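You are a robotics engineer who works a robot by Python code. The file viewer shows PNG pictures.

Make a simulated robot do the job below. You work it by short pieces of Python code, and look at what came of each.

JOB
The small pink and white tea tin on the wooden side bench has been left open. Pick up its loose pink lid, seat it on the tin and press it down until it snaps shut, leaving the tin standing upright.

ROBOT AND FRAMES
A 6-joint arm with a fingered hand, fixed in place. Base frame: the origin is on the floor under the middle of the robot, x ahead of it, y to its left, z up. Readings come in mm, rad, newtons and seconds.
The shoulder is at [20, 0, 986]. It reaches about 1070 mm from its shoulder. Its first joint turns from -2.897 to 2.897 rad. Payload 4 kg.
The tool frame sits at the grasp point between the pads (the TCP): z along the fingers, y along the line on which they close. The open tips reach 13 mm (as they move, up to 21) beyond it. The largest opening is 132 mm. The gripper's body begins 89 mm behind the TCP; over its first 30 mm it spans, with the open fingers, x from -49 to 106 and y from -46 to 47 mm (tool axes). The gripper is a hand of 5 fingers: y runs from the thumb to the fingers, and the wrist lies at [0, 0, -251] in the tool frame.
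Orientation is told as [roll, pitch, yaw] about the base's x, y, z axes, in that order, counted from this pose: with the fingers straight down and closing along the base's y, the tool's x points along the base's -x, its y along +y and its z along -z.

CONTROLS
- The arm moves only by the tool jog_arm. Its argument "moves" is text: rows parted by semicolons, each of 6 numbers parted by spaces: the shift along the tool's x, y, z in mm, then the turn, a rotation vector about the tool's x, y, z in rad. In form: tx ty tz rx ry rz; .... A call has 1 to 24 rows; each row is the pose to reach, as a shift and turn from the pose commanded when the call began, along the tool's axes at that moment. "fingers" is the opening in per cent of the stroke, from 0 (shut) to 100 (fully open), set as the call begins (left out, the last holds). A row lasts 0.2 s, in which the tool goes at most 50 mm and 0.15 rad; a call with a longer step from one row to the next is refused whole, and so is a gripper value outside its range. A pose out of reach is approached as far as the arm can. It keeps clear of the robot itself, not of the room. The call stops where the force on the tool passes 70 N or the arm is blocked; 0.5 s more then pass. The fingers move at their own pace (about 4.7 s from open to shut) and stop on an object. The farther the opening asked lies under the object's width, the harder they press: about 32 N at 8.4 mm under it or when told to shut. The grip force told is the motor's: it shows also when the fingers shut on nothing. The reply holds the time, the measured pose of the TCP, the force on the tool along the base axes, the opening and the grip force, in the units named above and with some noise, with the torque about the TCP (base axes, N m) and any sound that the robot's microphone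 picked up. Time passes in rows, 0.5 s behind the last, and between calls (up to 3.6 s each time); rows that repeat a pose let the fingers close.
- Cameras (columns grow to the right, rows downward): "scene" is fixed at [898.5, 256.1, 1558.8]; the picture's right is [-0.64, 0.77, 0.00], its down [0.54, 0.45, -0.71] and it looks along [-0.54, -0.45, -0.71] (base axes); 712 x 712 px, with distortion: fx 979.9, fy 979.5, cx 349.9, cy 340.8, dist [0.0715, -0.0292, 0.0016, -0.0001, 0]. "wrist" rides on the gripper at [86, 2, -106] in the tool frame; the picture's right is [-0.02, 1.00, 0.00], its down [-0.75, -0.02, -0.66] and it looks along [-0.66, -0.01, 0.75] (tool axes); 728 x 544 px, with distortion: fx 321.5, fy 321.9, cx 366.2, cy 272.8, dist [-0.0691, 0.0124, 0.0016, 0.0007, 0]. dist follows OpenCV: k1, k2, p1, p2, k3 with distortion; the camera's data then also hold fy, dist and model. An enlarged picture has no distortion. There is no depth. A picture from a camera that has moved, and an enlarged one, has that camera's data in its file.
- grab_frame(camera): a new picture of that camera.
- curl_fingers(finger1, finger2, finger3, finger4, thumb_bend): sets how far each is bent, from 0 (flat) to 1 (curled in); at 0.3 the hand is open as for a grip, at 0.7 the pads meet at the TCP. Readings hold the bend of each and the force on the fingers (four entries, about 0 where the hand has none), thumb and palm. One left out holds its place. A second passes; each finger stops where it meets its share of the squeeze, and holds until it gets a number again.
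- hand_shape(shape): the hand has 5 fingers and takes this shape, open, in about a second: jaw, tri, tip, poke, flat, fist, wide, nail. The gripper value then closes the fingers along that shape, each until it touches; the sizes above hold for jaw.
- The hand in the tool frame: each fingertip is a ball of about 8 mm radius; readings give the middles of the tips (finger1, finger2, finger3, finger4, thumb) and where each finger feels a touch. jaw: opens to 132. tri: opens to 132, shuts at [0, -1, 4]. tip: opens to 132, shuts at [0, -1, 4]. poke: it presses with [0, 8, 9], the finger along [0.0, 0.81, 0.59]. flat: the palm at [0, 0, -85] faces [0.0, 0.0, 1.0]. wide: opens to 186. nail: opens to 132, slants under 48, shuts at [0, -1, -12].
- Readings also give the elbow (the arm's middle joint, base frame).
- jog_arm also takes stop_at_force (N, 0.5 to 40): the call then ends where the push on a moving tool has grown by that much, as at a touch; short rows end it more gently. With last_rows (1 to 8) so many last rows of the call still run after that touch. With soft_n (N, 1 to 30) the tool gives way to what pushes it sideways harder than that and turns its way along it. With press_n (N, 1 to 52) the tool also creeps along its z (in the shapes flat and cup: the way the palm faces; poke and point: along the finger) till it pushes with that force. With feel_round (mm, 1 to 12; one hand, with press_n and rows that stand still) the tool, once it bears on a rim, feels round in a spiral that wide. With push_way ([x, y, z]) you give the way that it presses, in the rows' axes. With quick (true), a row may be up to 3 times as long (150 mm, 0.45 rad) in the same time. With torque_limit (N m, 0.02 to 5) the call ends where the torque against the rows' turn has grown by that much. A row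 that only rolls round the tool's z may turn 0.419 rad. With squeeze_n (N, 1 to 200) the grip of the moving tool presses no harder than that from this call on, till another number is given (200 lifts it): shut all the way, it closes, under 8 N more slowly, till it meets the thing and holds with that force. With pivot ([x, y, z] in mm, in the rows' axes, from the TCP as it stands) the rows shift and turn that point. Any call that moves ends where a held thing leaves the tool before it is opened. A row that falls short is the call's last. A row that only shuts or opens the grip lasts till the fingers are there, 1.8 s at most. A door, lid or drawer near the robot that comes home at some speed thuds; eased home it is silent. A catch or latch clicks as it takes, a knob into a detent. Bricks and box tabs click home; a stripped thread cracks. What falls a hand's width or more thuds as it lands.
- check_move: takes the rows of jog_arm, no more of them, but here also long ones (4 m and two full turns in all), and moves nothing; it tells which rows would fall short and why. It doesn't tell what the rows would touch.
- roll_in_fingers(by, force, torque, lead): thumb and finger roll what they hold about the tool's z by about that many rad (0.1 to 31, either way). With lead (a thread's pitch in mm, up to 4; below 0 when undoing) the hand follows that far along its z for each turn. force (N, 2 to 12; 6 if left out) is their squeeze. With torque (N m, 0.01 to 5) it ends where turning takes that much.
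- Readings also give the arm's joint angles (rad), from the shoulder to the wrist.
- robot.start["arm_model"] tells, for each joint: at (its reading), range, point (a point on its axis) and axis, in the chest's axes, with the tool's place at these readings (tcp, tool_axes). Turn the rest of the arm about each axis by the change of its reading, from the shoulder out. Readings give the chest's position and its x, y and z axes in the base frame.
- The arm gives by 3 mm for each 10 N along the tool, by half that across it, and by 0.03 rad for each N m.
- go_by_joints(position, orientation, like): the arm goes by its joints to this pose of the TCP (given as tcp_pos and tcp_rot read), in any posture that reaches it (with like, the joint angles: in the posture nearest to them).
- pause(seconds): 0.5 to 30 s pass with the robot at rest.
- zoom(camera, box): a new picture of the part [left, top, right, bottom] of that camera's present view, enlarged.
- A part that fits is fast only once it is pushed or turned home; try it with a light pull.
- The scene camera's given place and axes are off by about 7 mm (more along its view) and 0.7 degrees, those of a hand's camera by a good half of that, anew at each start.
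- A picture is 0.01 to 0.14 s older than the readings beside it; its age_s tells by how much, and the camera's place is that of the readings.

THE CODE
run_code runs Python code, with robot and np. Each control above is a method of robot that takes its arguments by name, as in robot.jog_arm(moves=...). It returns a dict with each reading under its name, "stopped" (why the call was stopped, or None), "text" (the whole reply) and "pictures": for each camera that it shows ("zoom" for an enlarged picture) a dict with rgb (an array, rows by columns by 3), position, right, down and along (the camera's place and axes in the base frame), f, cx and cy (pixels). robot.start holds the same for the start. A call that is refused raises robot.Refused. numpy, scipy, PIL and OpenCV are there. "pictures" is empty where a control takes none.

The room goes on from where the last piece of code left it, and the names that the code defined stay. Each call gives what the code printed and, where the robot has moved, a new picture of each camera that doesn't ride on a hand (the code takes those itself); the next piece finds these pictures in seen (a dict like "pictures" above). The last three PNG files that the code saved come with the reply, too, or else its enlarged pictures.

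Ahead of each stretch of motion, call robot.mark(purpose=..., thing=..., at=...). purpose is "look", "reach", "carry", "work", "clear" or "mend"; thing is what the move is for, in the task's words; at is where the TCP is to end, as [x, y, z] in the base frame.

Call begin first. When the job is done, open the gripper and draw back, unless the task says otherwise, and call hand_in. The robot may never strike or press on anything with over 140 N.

Request:
begin()

```text
The code runs in /workdir/runs/start0.
t: 0.0
tcp_pos: [409.0, -197.7, 1179.5]
tcp_rot: [0.0, 0.001, -0.001]
wrist_force: [-0.3, 0.7, 0.2]
moment: [0.02, -0.01, 0.0]
width: 131.7
grip_force: 0.0
shape: jaw
bend: [0.3, 0.3, 0.3, 0.3, 0.3]
finger forces: [0.0, 0.1, 0.1, 0.0, 0.0, 0.0]
fingertips: [[35.7, 74.1, 4.8], [11.4, 74.2, 5.0], [-12.4, 74.3, 5.4], [-34.7, 74.0, 4.7], [-0.2, -76.4, 3.5]]
joint angles: [0.471, 0.08, 0.0, 1.613, 0.0, 1.449, -2.042]
elbow: [89.6, -35.5, 1435.4]
chest position: [0.4, 0.4, 985.2]
chest axes: [[1.0, 0.0, 0.0], [0.0, 1.0, 0.0], [0.0, 0.0, 1.0]]
at 0 s; pictures: scene
```

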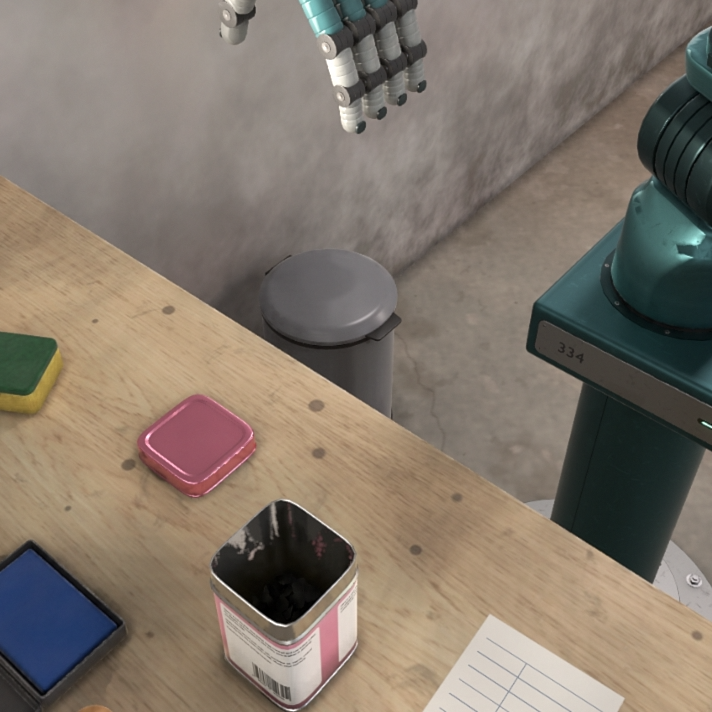

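```python
import cv2, json
from PIL import Image
print(robot.start.keys())
print({k:v for k,v in robot.start.items() if k not in('pictures',)})
w=robot.grab_frame(camera='wrist')
print(w['text'])
p=w['pictures']['wrist']; print({k:v for k,v in p.items() if k!='rgb'})
Image.fromarray(p['rgb']).save('w0.png')
W0=p
z1=robot.zoom(camera='scene',box=[120,370,280,530]); Z1=z1['pictures']['zoom']
z2=robot.zoom(camera='scene',box=[180,485,400,705]); Z2=z2['pictures']['zoom']
print({k:v for k,v in Z1.items() if k!='rgb'},Z1['rgb'].shape)
Image.fromarray(Z1['rgb']).save('z1.png');Image.fromarray(Z2['rgb']).save('z2.png')
```

```text
dict_keys(['stopped', 'text', 't', 'tcp_pos', 'tcp_rot', 'wrist_force', 'moment', 'width', 'grip_force', 'shape', 'bend', 'finger forces', 'fingertips', 'joint angles', 'elbow', 'chest position', 'chest axes', 'pictures', 'arm_model'])
{'stopped': None, 'text': 't: 0.0\ntcp_pos: [409.0, -197.7, 1179.5]\ntcp_rot: [0.0, 0.001, -0.001]\nwrist_force: [-0.3, 0.7, 0.2]\nmoment: [0.02, -0.01, 0.0]\nwidth: 131.7\ngrip_force: 0.0\nshape: jaw\nbend: [0.3, 0.3, 0.3, 0.3, 0.3]\nfinger forces: [0.0, 0.1, 0.1, 0.0, 0.0, 0.0]\nfingertips: [[35.7, 74.1, 4.8], [11.4, 74.2, 5.0], [-12.4, 74.3, 5.4], [-34.7, 74.0, 4.7], [-0.2, -76.4, 3.5]]\njoint angles: [0.471, 0.08, 0.0, 1.613, 0.0, 1.449, -2.042]\nelbow: [89.6, -35.5, 1435.4]\nchest position: [0.4, 0.4, 985.2]\nchest axes: [[1.0, 0.0, 0.0], [0.0, 1.0, 0.0], [0.0, 0.0, 1.0]]', 't': 0.0, 'tcp_pos': [409.0, -197.7, 1179.5], 'tcp_rot': [0.0, 0.001, -0.001], 'wrist_force': [-0.3, 0.7, 0.2], 'moment': [0.02, -0.01, 0.0], 'width': 131.7, 'grip_force': 0.0, 'shape': 'jaw', 'bend': [0.3, 0.3, 0.3, 0.3, 0.3], 'finger forces': [0.0, 0.1, 0.1, 0.0, 0.0, 0.0], 'fingertips': [[35.7, 74.1, 4.8], [11.4, 74.2, 5.0], [-12.4, 74.3, 5.4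], [-34.7, 74.0, 4.7], [-0.2, -76.4, 3.5]], 'joint angles': [0.471, 0.08, 0.0, 1.613, 0.0, 1.449, -2.042], 'elbow': [89.6, -35.5, 1435.4], 'chest position': [0.4, 0.4, 985.2], 'chest axes': [[1.0, 0.0, 0.0], [0.0, 1.0, 0.0], [0.0, 0.0, 1.0]], 'arm_model': {'at': [0.47159, 0.08098, 0.0, 1.61251, -0.00017, 1.4481, -2.04221], 'range': [[-2.86234, 2.86234], [-1.46608, 2.05949], [0.0, 0.0], [0.03491, 2.56563], [-1.46608, 1.46608], [-2.00713, 2.00713], [-3.00197, 3.00197]], 'point': [[20.0, 0.0, -176.1], [20.0, 0.0, 0.0], [29.8, -5.0, 136.0], [88.6, -35.0, 450.0], [334.5, -160.4, 456.6], [408.9, -198.3, 446.3], [408.9, -198.3, 376.3]], 'axis': [[0.0, 0.0, -1.0], [0.4542, 0.8909, 0.0], [0.0, 0.0, 0.0], [0.4542, 0.8909, 0.0], [-0.1089, 0.0555, -0.9925], [0.4541, 0.891, 0.0], [0.0001, 0.0, -1.0]], 'slides': [False, False, False, False, False, False, False], 'tcp': [408.9, -198.3, 195.0], 'tool_axes': [[-1.0, 0.0, -0.0001], [0.0, 1.0, 0.0], [0.0001, 0.0, -1.0]]}}
taken
{'position': array([ 322.2, -196. , 1286.3]), 'right': array([ 0.0193,  0.9998, -0.0013]), 'down': array([ 0.7517, -0.0136,  0.6594]), 'along': array([ 0.6593, -0.0137, -0.7518]), 'f': 321.5, 'cx': 366.2, 'cy': 272.8, 'fy': 321.9, 'dist': array([-0.0691,  0.0124,  0.0016,  0.0007,  0.    ]), 'model': 'radial', 'age_s': 0.036}
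{'position': array([ 898.5,  256.1, 1558.8]), 'right': array([-0.6417,  0.7669,  0.    ]), 'down': array([ 0.5435,  0.4548, -0.7055]), 'along': array([-0.5411, -0.4527, -0.7087]), 'f': 4373.6, 'cx': 1022.2, 'cy': -129.5, 'age_s': 0.063} (712, 712, 3)
at 0 s; pictures: w0.png, z1.png, z2.png
```

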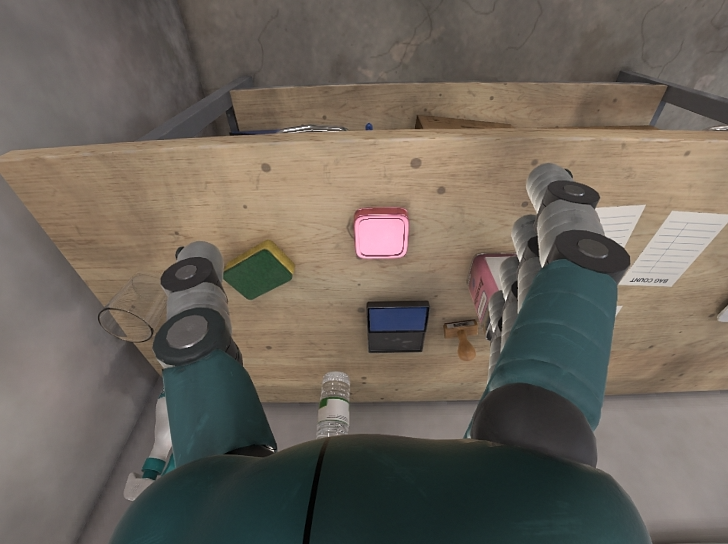

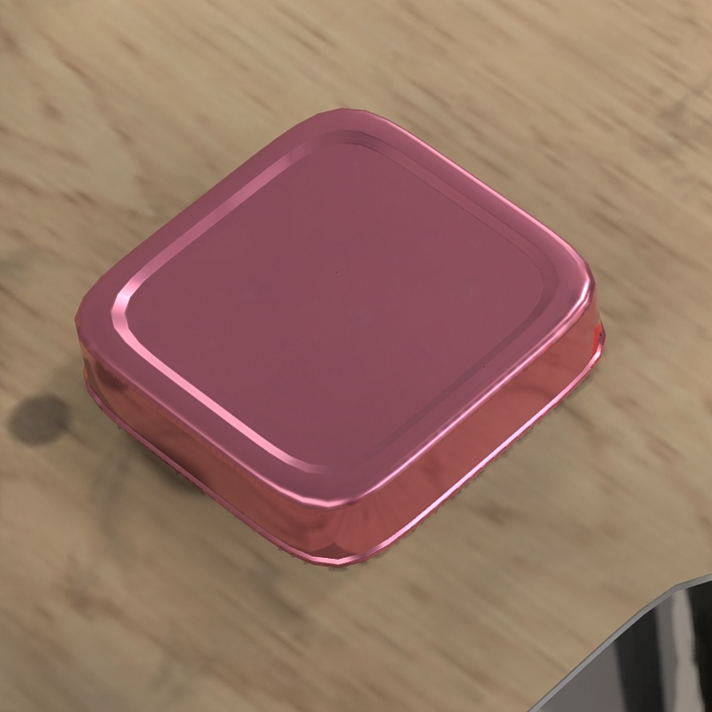

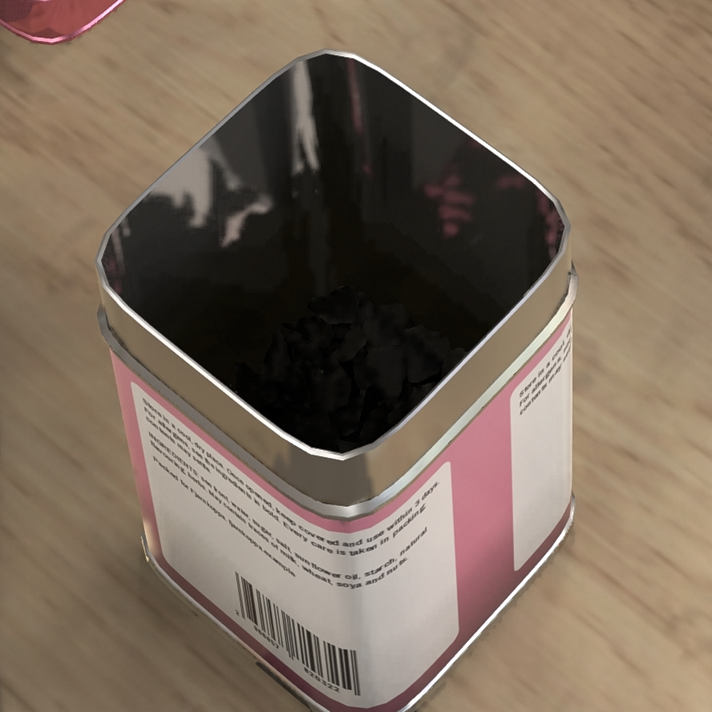

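```python
z3=robot.zoom(camera='wrist',box=[320,185,440,275]); Z3=z3['pictures']['zoom']
z4=robot.zoom(camera='wrist',box=[430,235,570,340]); Z4=z4['pictures']['zoom']
z5=robot.zoom(camera='wrist',box=[220,120,520,345]); Z5=z5['pictures']['zoom']
print({k:v for k,v in Z3.items() if k!='rgb'},Z3['rgb'].shape)
Image.fromarray(Z3['rgb']).save('z3.png');Image.fromarray(Z4['rgb']).save('z4.png');Image.fromarray(Z5['rgb']).save('z5.png')
S0=robot.start['pictures']['scene']
print({k:v for k,v in S0.items() if k!='rgb'})
```

```text
{'position': array([ 322.2, -196. , 1286.3]), 'right': array([ 0.0193,  0.9998, -0.0013]), 'down': array([ 0.7517, -0.0136,  0.6594]), 'along': array([ 0.6593, -0.0137, -0.7518]), 'f': 1923.9, 'cx': 280.3, 'cy': 529.8, 'age_s': 0.036} (543, 728, 3)
{'position': array([ 898.5,  256.1, 1558.8]), 'right': array([-0.6417,  0.7669,  0.    ]), 'down': array([ 0.5435,  0.4548, -0.7055]), 'along': array([-0.5411, -0.4527, -0.7087]), 'f': 979.9, 'cx': 349.9, 'cy': 340.8, 'fy': 979.5, 'dist': array([ 0.0715, -0.0292,  0.0016, -0.0001,  0.    ]), 'model': 'radial', 'age_s': 0.063}
at 0 s; pictures: z3.png, z4.png, z5.png
```

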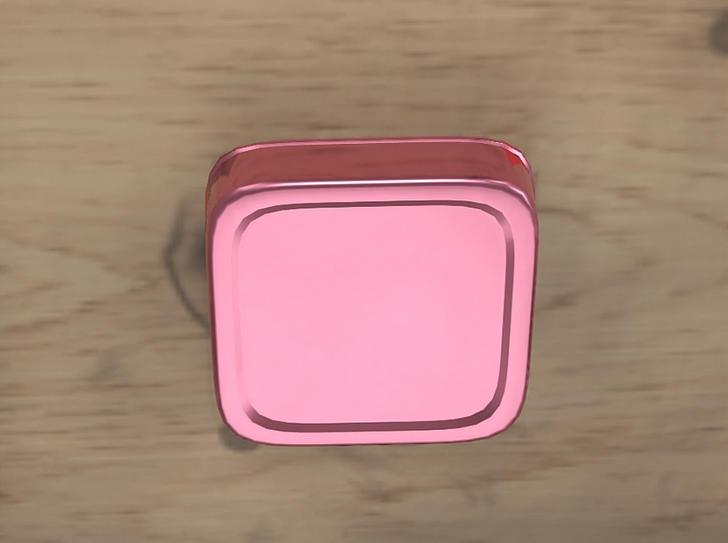

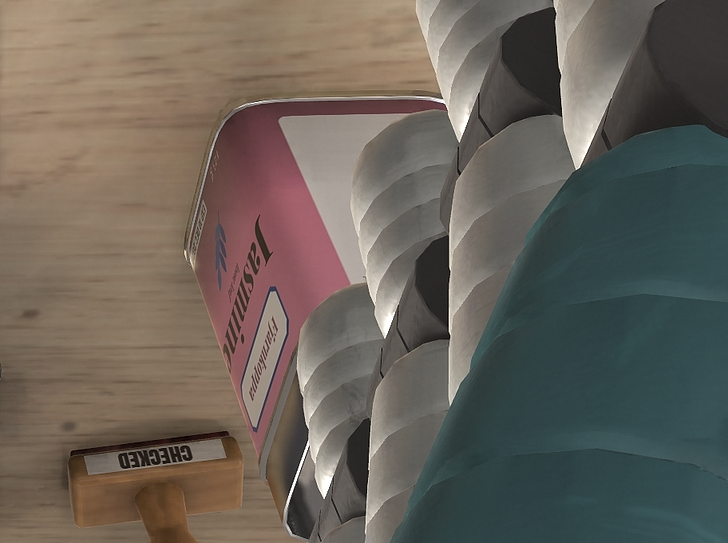

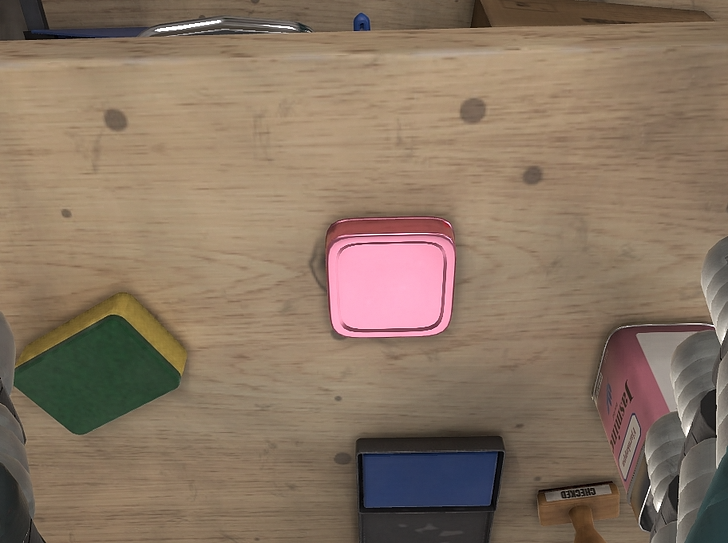

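```python
from scipy.spatial.transform import Rotation as Rot
from scipy.optimize import least_squares
np.set_printoptions(precision=3,suppress=True,linewidth=150)
def camR(p): return np.array([p['right'],p['down'],p['along']])
def ray(p,uv):
    K=np.array([[p['f'],0,p['cx']],[0,p.get('fy',p['f']),p['cy']],[0,0,1]])
    if 'dist' in p:
        n=cv2.undistortPoints(np.array([[uv]],float),K,np.array(p['dist']))[0,0]
    else: n=np.array([(uv[0]-p['cx'])/p['f'],(uv[1]-p['cy'])/p['f']])
    d=camR(p).T@np.array([n[0],n[1],1]); return np.array(p['position'],float),d/np.linalg.norm(d)
def proj(p,X):
    X=np.atleast_2d(X); c=(X-p['position'])@camR(p).T
    K=np.array([[p['f'],0,p['cx']],[0,p.get('fy',p['f']),p['cy']],[0,0,1]])
    return cv2.projectPoints(c,np.zeros(3),np.zeros(3),K,np.array(p.get('dist',np.zeros(5)),float))[0][:,0]
def tri(rs):
    A=np.zeros((3,3));b=np.zeros(3)
    for o,d in rs:
        M=np.eye(3)-np.outer(d,d);A+=M;b+=M@o
    X=np.linalg.solve(A,b); return X,[np.linalg.norm(np.cross(X-o,d)) for o,d in rs]
def onz(p,uv,z):
    o,d=ray(p,uv); return o+d*(z-o[2])/d[2]
def blob(p,uv,r):
    g=p['rgb'].astype(float).mean(2); u,v=[int(round(a)) for a in uv]
    for it in range(2):
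        s=g[v-r:v+r+1,u-r:u+r+1]; s=cv2.GaussianBlur(s,(0,0),0.8)
        th=(np.percentile(s,75)+np.percentile(s,3))/2
        n,lab=cv2.connectedComponents((s<th).astype(np.uint8))
        k=lab[r,r] or np.argmax(np.bincount(lab.ravel())[1:])+1
        yy,xx=np.nonzero(lab==k); c=(u-r+xx.mean(),v-r+yy.mean()); u,v=int(round(c[0])),int(round(c[1]))
    return c
kn=[((168,310),(115,119),12,20),((316,405),(472,110),13,22),((318,453),(532,175),12,18),((95,321),(66,213),6,9),((68,509),(338,398),6,7),((149,635),(519,426),7,7)]
for a,b,r1,r2 in kn:
    a=blob(S0,a,r1);b=blob(Z5,b,r2)
    print(np.round(a,1),np.round(b,1),tri([ray(S0,a),ray(Z5,b)]))
print('lid centre',tri([ray(Z1,(337,303)),ray(Z3,(372,316))]))
# fingertips
R0=np.diag([-1.,1,-1])
def toolR(rpy): return Rot.from_euler('xyz',rpy).as_matrix()@R0
st=robot.start
tips=np.array(st['tcp_pos'])+np.array(st['fingertips'])@toolR(st['tcp_rot']).T
print(proj(S0,tips),proj(W0,tips))
z6=robot.zoom(camera='scene',box=[200,0,440,240]); Z6=z6['pictures']['zoom']
im=Z6['rgb'].copy()
for q,X in zip(proj(Z6,tips),tips):
    cv2.circle(im,tuple(int(round(a)) for a in q),int(8*Z6['f']/((X-Z6['position'])@Z6['along'])),(255,0,0),1)
Image.fromarray(im).save('z6.png')
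```

```text
[168.1 309.6] [115.  119.5] (array([ 480.135, -323.921,  905.686]), [np.float64(0.2281124918214947), np.float64(0.2281124918215254)])
[315.9 405.5] [472.5 110.5] (array([ 479.318, -136.692,  901.664]), [np.float64(2.131161711301424), np.float64(2.1311617113014685)])
[318.4 452.8] [532.4 175.1] (array([ 517.105, -100.426,  900.416]), [np.float64(1.9952733473747375), np.float64(1.995273347374814)])
[ 94.4 320.6] [ 65.7 213. ] (array([ 535.054, -365.651,  904.896]), [np.float64(0.7373673259694545), np.float64(0.737367325969444)])
[ 67.3 508. ] [337.8 398.1] (array([ 686.995, -216.27 ,  900.139]), [np.float64(0.9170723351327233), np.float64(0.9170723351327735)])
[149.3 634.2] [518.7 425.6] (array([718.496, -84.6  , 897.818]), [np.float64(0.17032649227167668), np.float64(0.17032649227178195)])
lid centre (array([ 579.828, -179.655,  917.078]), [np.float64(0.592878560958242), np.float64(0.5928785609583693)])
[[411.787  88.201]
 [391.52  102.147]
 [370.965 116.524]
 [350.615 128.925]
 [232.259  39.888]] [[562.764 176.551]
 [541.873 230.333]
 [524.934 272.164]
 [511.642 305.741]
 [196.231 258.816]]
at 0 s; pictures: z6.png
```

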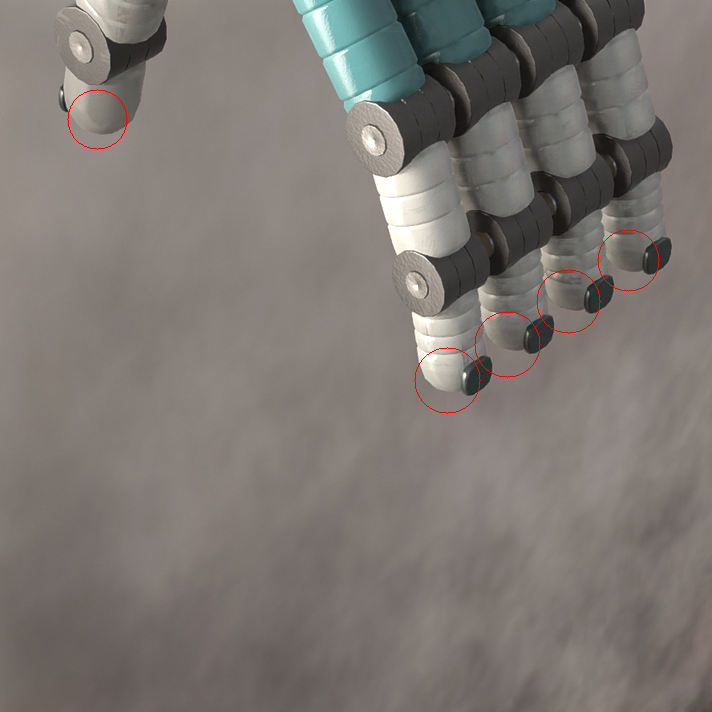

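```python
z=robot.zoom(camera='scene',box=[200,488,370,658]); Z7=z['pictures']['zoom']
z=robot.zoom(camera='scene',box=[205,552,365,712]); Z8=z['pictures']['zoom']
Image.fromarray(cv2.resize(Z7['rgb'],None,fx=2,fy=2,interpolation=cv2.INTER_CUBIC)).save('z7.png')
Image.fromarray(cv2.resize(Z8['rgb'],None,fx=2,fy=2,interpolation=cv2.INTER_CUBIC)).save('z8.png')
```

```text
at 0 s; pictures: z7.png, z8.png
```

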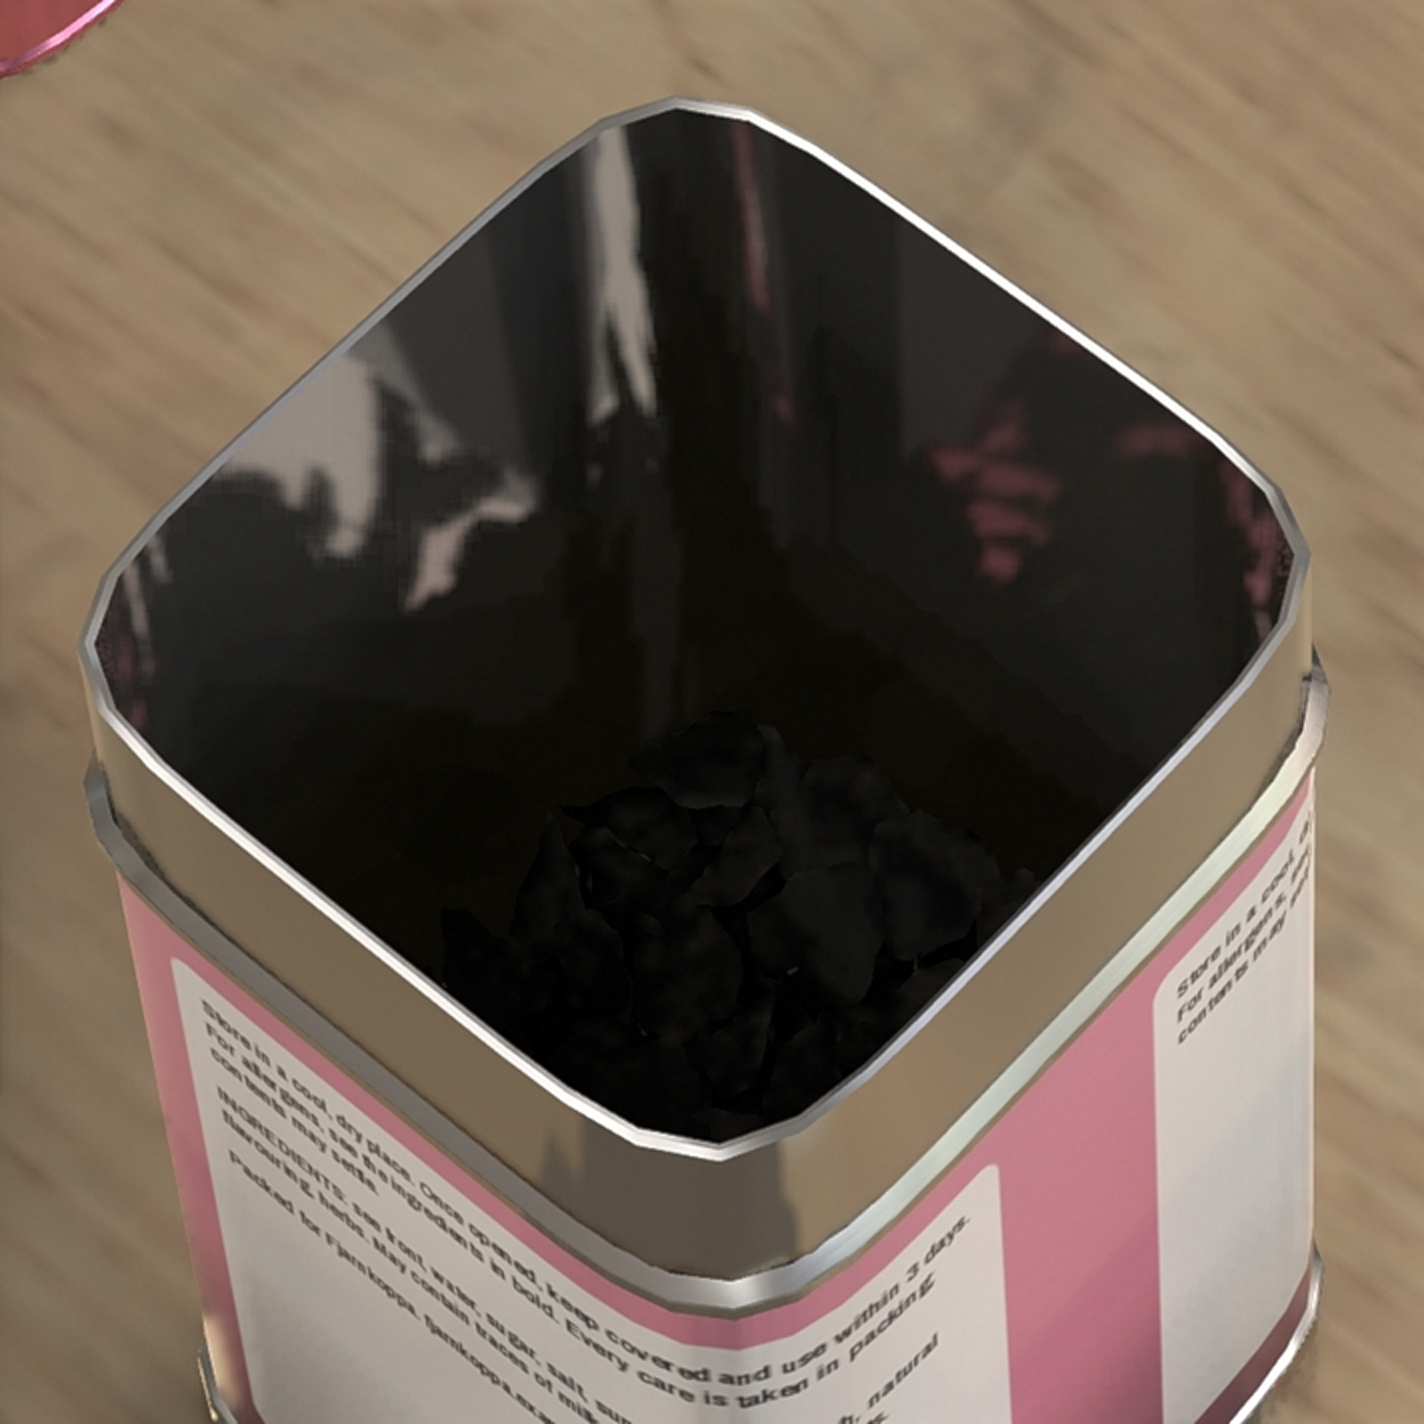

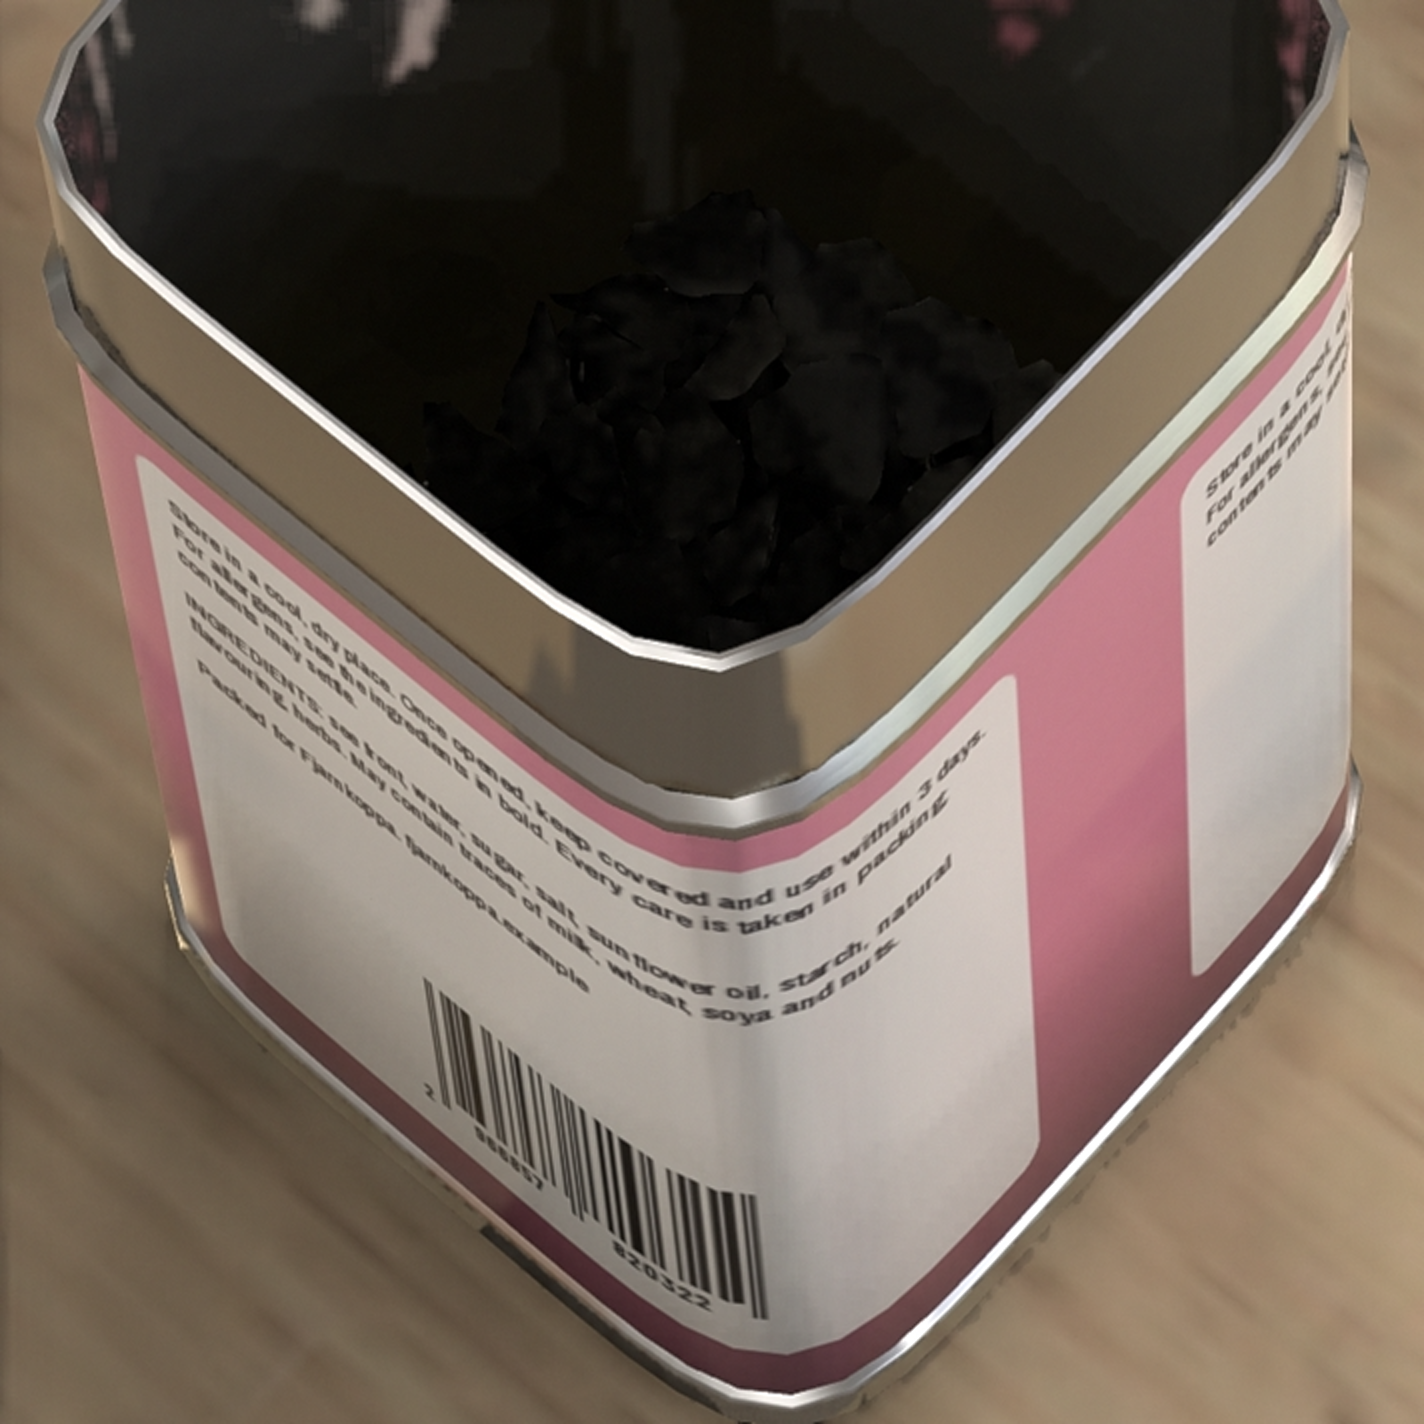

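```python
def h2(p): return ((np.array(p,float)+0.5)/2-0.5)
rimc=h2([(678,102),(1302,554),(719,1151),(87,645)])
rimn=h2([(604,121),(752,114),(1277,492),(1283,622),(803,1124),(637,1138),(105,710),(110,579)])
base=h2([(1358,790),(792,1402),(169,890)])
B=np.array([onz(Z8,u,902) for u in base]); print(B,(B[0]+B[2])/2,np.linalg.norm(B[0]-B[2]))
for zt in (985,995,1000,1005,1010):
    C=np.array([onz(Z7,u,zt) for u in rimc]); c=C.mean(0)
    N=np.array([onz(Z7,u,zt) for u in rimn])
    print(zt,c,np.linalg.norm(C-c,axis=1),np.degrees(np.arctan2((C-c)[:,1],(C-c)[:,0]))%90-45, (np.degrees(np.arctan2((N-c)[:,1],(N-c)[:,0]))%90-45).mean())
def topview(p,c,z,half=60,s=6):
    n=int(2*half*s); g=(np.arange(n)-n/2)/s
    yy,xx=np.meshgrid(g,g)  # right=+y, down=+x
    X=np.stack([xx+c[0],yy+c[1],np.full_like(xx,z)],-1).reshape(-1,3)
    cc=(X-p['position'])@camR(p).T
    if 'dist' in p: uv=proj(p,X)
    else: uv=np.stack([cc[:,0]/cc[:,2]*p['f']+p['cx'],cc[:,1]/cc[:,2]*p['f']+p['cy']],1)
    uv=uv.reshape(n,n,2).astype(np.float32)
    im=cv2.remap(p['rgb'],uv[...,0],uv[...,1],cv2.INTER_CUBIC)
    for k in range(-half,half+1,10):
        for l in range(-half,half+1,10):
            cv2.circle(im,(int(n/2+k*s),int(n/2+l*s)),1 if (k or l) else 3,(0,255,0),-1)
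    return im
Image.fromarray(np.hstack([topview(Z1,(580,-180),918),topview(Z3,(580,-180),918)])).save('t1.png')
c=np.array([onz(Z7,u,1000) for u in rimc]).mean(0)
Image.fromarray(topview(Z7,c,1000)).save('t2.png')
```

```text
[[627.144  36.326 902.   ]
 [694.537  35.459 902.   ]
 [695.289 -31.519 902.   ]] [661.216   2.404 902.   ] 96.16007155503186
985 [648.353 -11.781 985.   ] [48.845 48.885 48.85  48.901] [-0.424 -0.107 -0.405 -0.114] -0.23469167482177955
995 [652.713  -7.113 995.   ] [47.993 48.033 47.999 48.049] [-0.424 -0.107 -0.405 -0.114] -0.23469167482175735
1000 [ 654.892   -4.779 1000.   ] [47.568 47.607 47.573 47.622] [-0.424 -0.107 -0.405 -0.114] -0.23469167482177689
1005 [ 657.072   -2.444 1005.   ] [47.142 47.181 47.147 47.196] [-0.424 -0.107 -0.405 -0.114] -0.23469167482177955
1010 [ 659.252   -0.11  1010.   ] [46.716 46.755 46.722 46.77 ] [-0.424 -0.107 -0.405 -0.114] -0.2346916748217831
at 0 s; pictures: t1.png, t2.png
```

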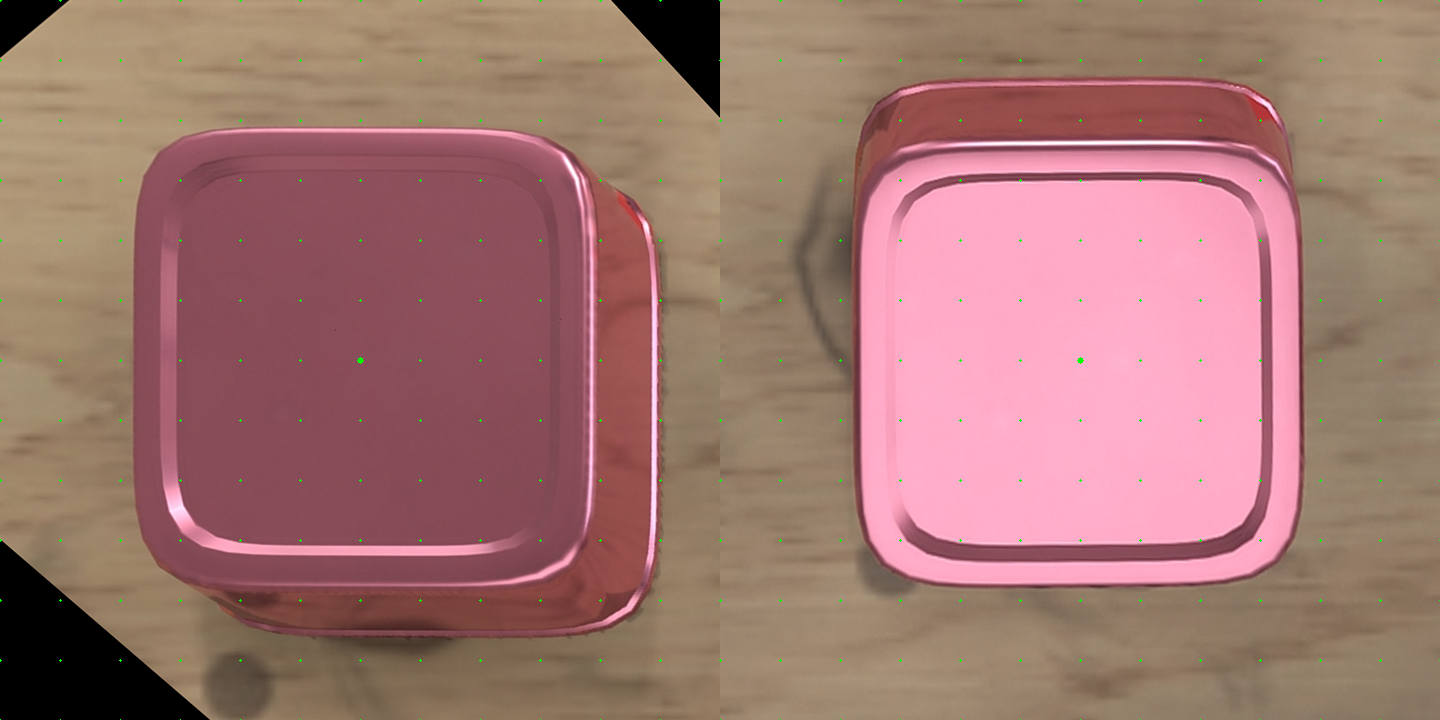

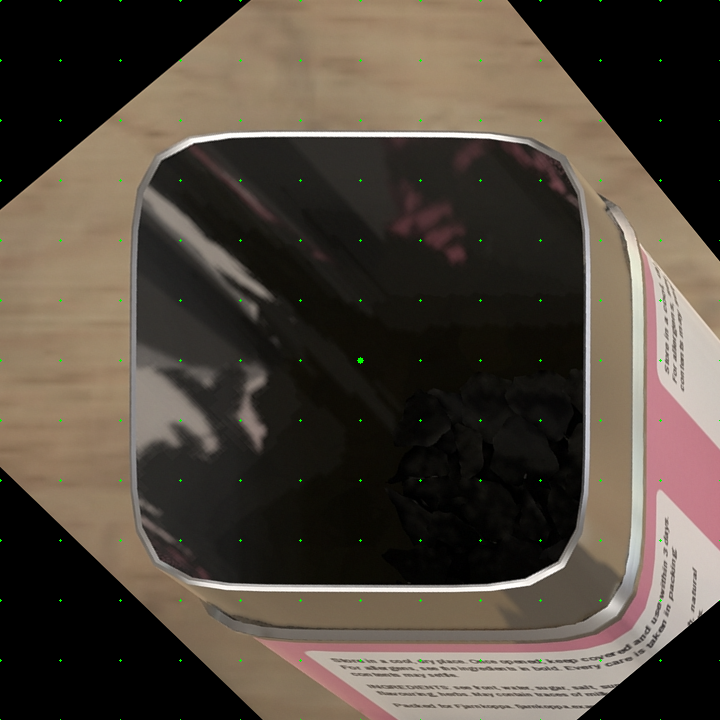

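```python
cmdP=np.array([408.9,-198.2,1180.2]); cmdR=R0.copy()
log=[]
def rows_str(poses):
    out=[]
    for P,R in poses:
        t=cmdR.T@(P-cmdP); r=Rot.from_matrix(cmdR.T@R).as_rotvec()
        out.append(' '.join('%.3f'%a for a in t)+' '+' '.join('%.5f'%a for a in r))
    return '; '.join(out)
def line(P,rpy=None,n=8):
    P=np.array(P,float); R=cmdR if rpy is None else toolR(rpy)
    rv=Rot.from_matrix(cmdR.T@R).as_rotvec()
    s=(1-np.cos(np.pi*np.arange(1,n+1)/n))/2
    return [(cmdP+(P-cmdP)*a,cmdR@Rot.from_rotvec(rv*a).as_matrix()) for a in s]
def run(poses,**kw):
    global cmdP,cmdR
    r=robot.jog_arm(moves=rows_str(poses),**kw)
    cmdP,cmdR=poses[-1][0].copy(),poses[-1][1].copy()
    if r['stopped'] or 'press_n' in kw: cmdP=np.array(r['tcp_pos'],float)
    log.append(r); print(r['text']); return r
ps=line([580,-180,962],n=11)
print(robot.check_move(moves=rows_str(ps))['text'])
robot.mark(purpose='reach',thing='pink lid',at=[580,-180,924])
r=run(ps,fingers=74)
print(r['pictures'].keys())
W1=robot.grab_frame(camera='wrist')['pictures']['wrist']; r1=r
Image.fromarray(W1['rgb']).save('w1.png')
print({k:v for k,v in W1.items() if k!='rgb'})
```

```text
every row is in reach
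fingertips at the last pose, as now bent (base frame): [[545.0, -106.0, 957.0], [568.0, -106.0, 957.0], [592.0, -106.0, 957.0], [615.0, -106.0, 957.0], [580.0, -256.0, 959.0]]
t: 2.8
tcp_pos: [581.0, -178.0, 961.0]
tcp_rot: [0.0, 0.001, -0.001]
wrist_force: [0.1, 0.3, -0.4]
moment: [-0.01, -0.01, -0.02]
width: 95.6
grip_force: 0.0
shape: jaw
bend: [0.41, 0.41, 0.41, 0.41, 0.41]
finger forces: [0.0, 0.1, 0.1, 0.0, 0.0, 0.0]
fingertips: [[34.9, 56.8, 4.9], [12.9, 57.2, 4.8], [-12.0, 56.7, 4.4], [-35.3, 58.0, 5.4], [0.1, -58.9, 3.8]]
joint angles: [0.307, 0.518, 0.0, 1.588, 0.0, 1.035, -1.88]
elbow: [266.8, -78.5, 1359.9]
joints allow a turn about the tool's z of: [4.887, -1.047]
chest position: [0.4, 0.4, 985.2]
chest axes: [[1.0, 0.0, 0.0], [0.0, 1.0, 0.0], [0.0, 0.0, 1.0]]
dict_keys([])
{'position': array([ 493.7, -175.5, 1066.9]), 'right': array([ 0.021,  1.   , -0.002]), 'down': array([ 0.752, -0.015,  0.659]), 'along': array([ 0.659, -0.015, -0.752]), 'f': 321.5, 'cx': 366.2, 'cy': 272.8, 'fy': 321.9, 'dist': array([-0.069,  0.012,  0.002,  0.001,  0.   ]), 'model': 'radial', 'age_s': 0.033}
at 3 s; pictures: scene, w1.png
```

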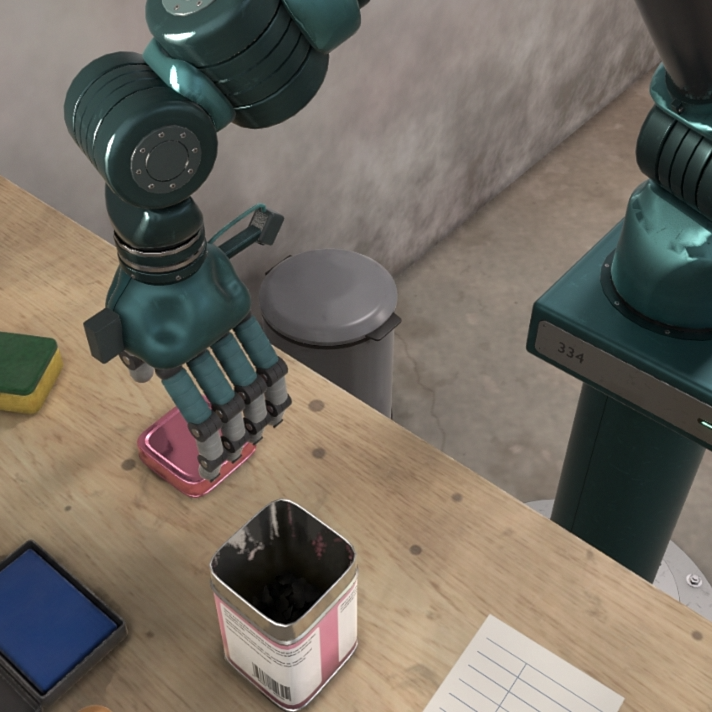

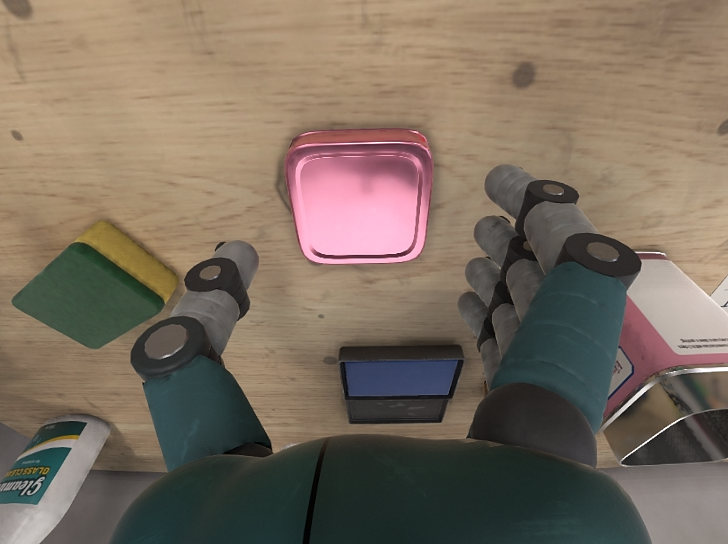

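```python
z=robot.zoom(camera='wrist',box=[260,115,470,272]); Z9=z['pictures']['zoom']
z=robot.zoom(camera='wrist',box=[200,110,560,380]); Z10=z['pictures']['zoom']
z=robot.zoom(camera='wrist',box=[560,345,728,471]); Z11=z['pictures']['zoom']
print(Z9['position'],Z10['position'],Z11['position'])
kn1=[((315.9,405.5),(472.5,110.5),None),((318.4,452.8),(532.4,175.1),blob(W1,(524,74),20)),((94.4,320.6),(65.7,213),blob(W1,(16,135),10)),((67.3,508),(337.8,398.1),blob(W1,(321,316),6))]
for a,b,c in kn1:
    if c: print(c,tri([ray(Z5,b),ray(W1,c)]),tri([ray(S0,a),ray(W1,c)]))
def drawtips(p,r,rad=8):
    im=p['rgb'].copy()
    tips=np.array(r['tcp_pos'])+np.array(r['fingertips'])@toolR(r['tcp_rot']).T
    for q,X in zip(proj(p,tips),tips):
        cv2.circle(im,tuple(int(round(a)) for a in q),int(rad*p['f']/((X-p['position'])@p['along'])),(255,0,0),1)
    return im
Image.fromarray(np.hstack([drawtips(Z10,r1)[:540],Z11['rgb'][:540]])).save('a.png')
Image.fromarray(np.hstack([topview(Z9,(580,-180),918),topview(Z3,(580,-180),918)])).save('t1.png')
Image.fromarray(cv2.resize(Z9['rgb'],None,fx=2,fy=2,interpolation=cv2.INTER_CUBIC)).save('z9.png')
```

```text
[ 493.7 -175.5 1066.9] [ 493.7 -175.5 1066.9] [ 493.7 -175.5 1066.9]
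(np.float64(523.501014198783), np.float64(75.11967545638944)) (array([ 521.294, -100.9  ,  894.079]), [np.float64(0.47689440062348976), np.float64(0.47689440062354377)]) (array([ 517.876, -101.308,  898.814]), [np.float64(3.1742980133287326), np.float64(3.1742980133286376)])
(np.float64(16.6375), np.float64(135.225)) (array([ 539.311, -368.762,  895.815]), [np.float64(0.2812741755001155), np.float64(0.281274175500216)]) (array([ 536.758, -362.54 ,  905.006]), [np.float64(2.960908511268962), np.float64(2.960908511268712)])
(np.float64(320.6818181818182), np.float64(316.04545454545456)) (array([ 689.261, -216.127,  896.169]), [np.float64(0.6555858765631751), np.float64(0.6555858765631217)]) (array([ 686.626, -216.964,  898.674]), [np.float64(1.1854305954383608), np.float64(1.185430595438401)])
at 3 s; pictures: a.png, t1.png, z9.png
```

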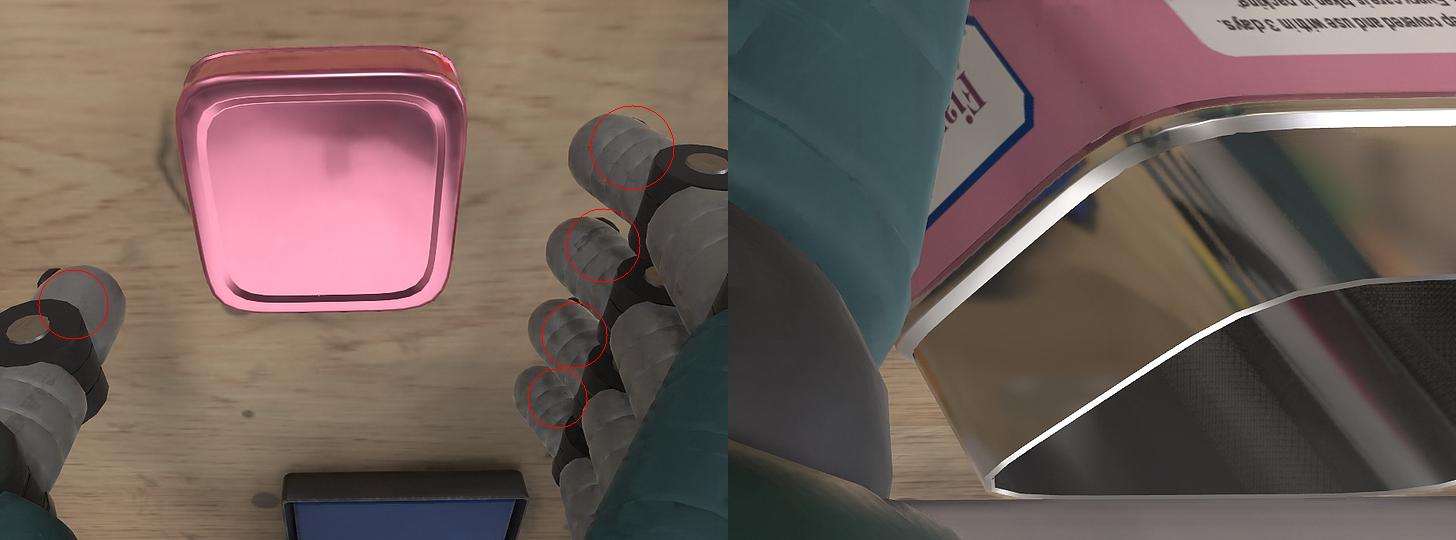

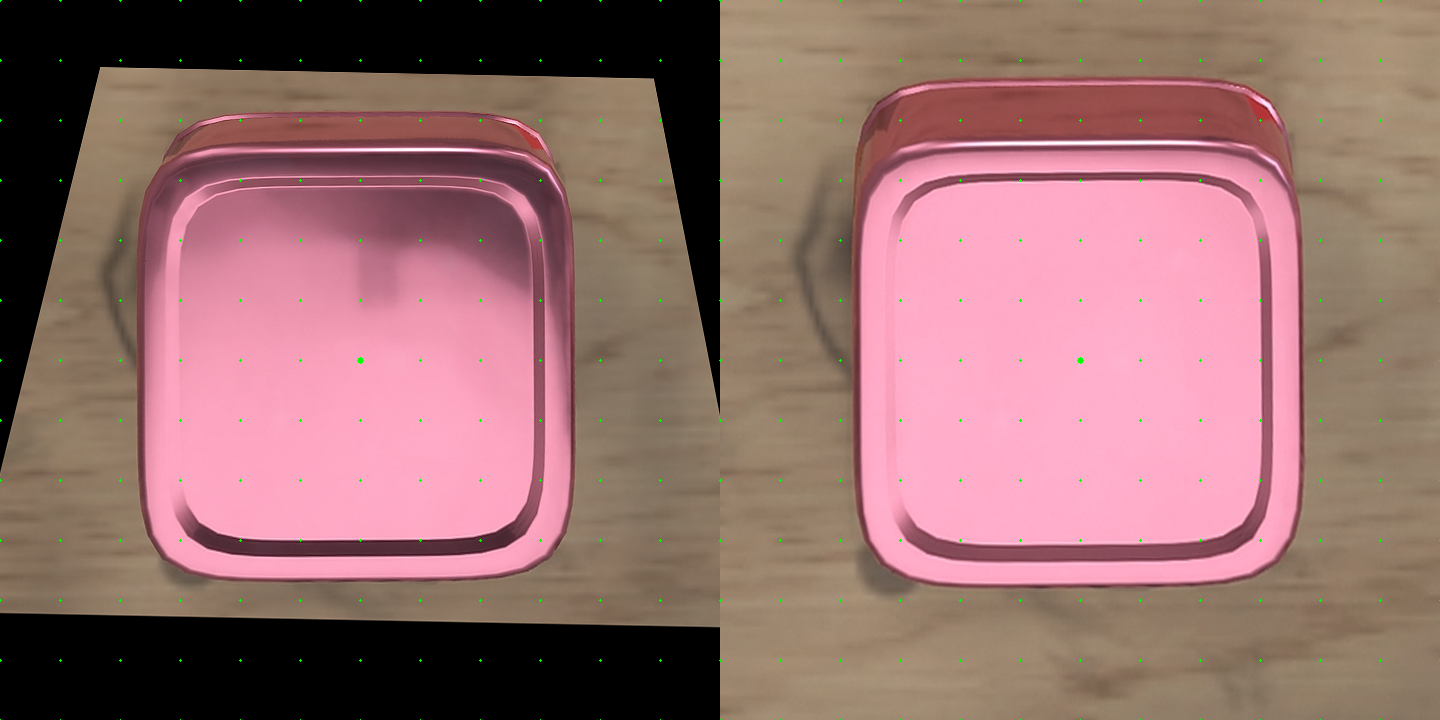

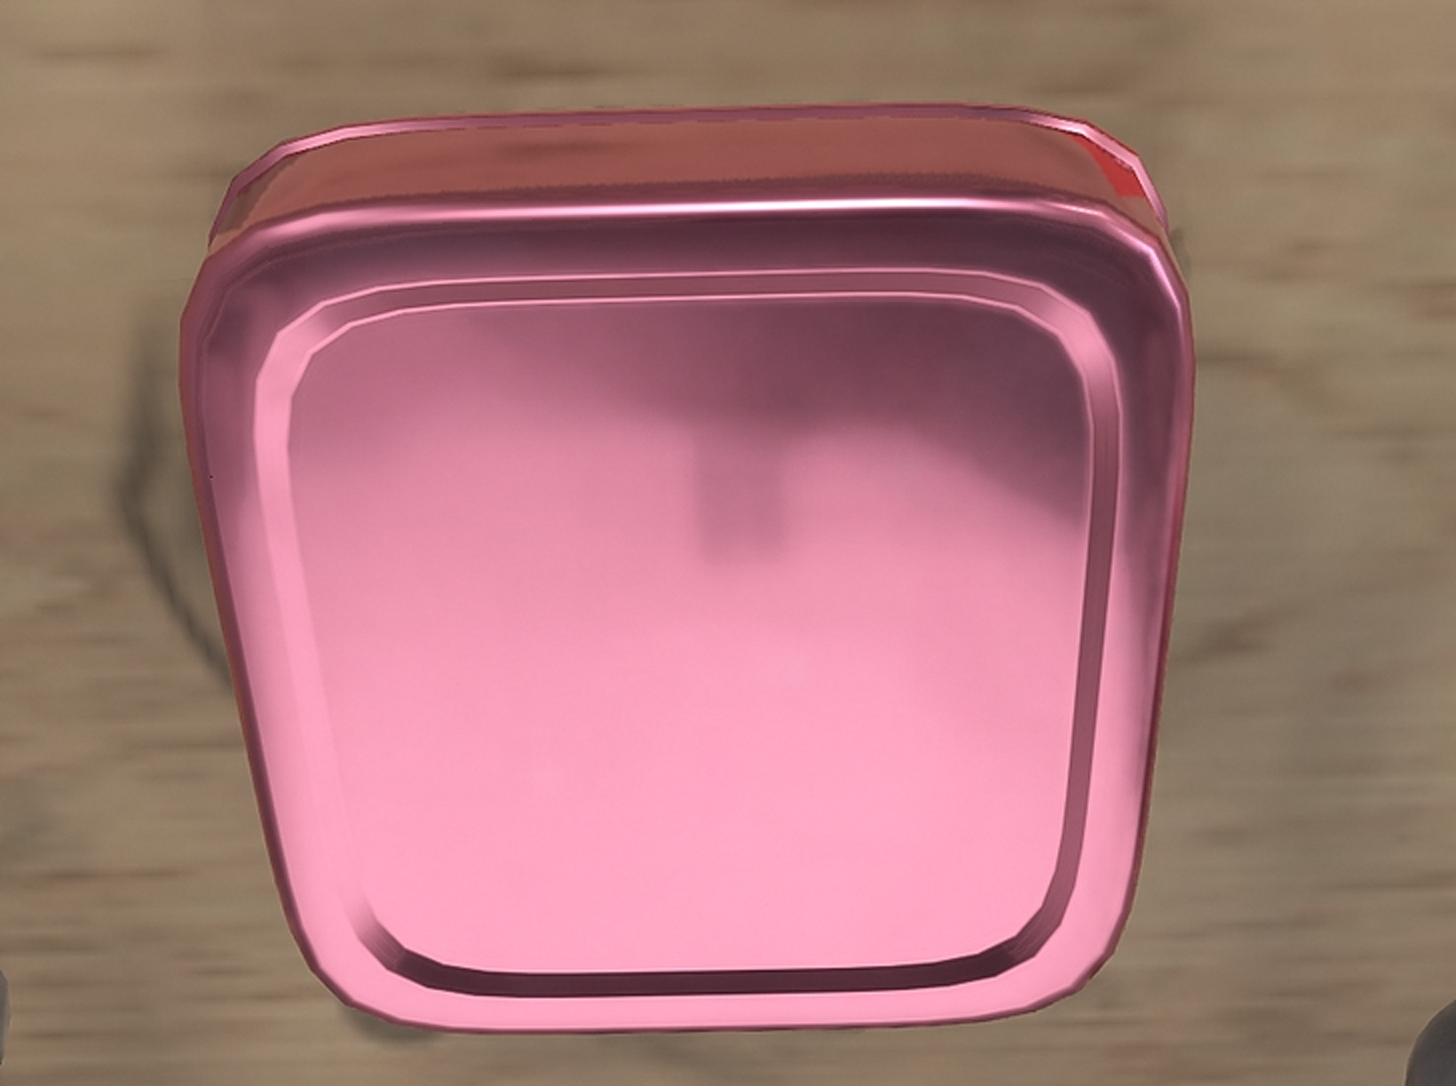

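```python
z=robot.zoom(camera='scene',box=[110,320,310,520]); Z12=z['pictures']['zoom']
def up(p,name,im=None):
    Image.fromarray(cv2.resize(p['rgb'] if im is None else im,None,fx=2,fy=2,interpolation=cv2.INTER_CUBIC)).save(name)
up(Z12,'z12.png'); up(Z1,'z1.png'); up(Z3,'z3.png')
```

```text
at 3 s; pictures: z12.png, z1.png, z3.png
```

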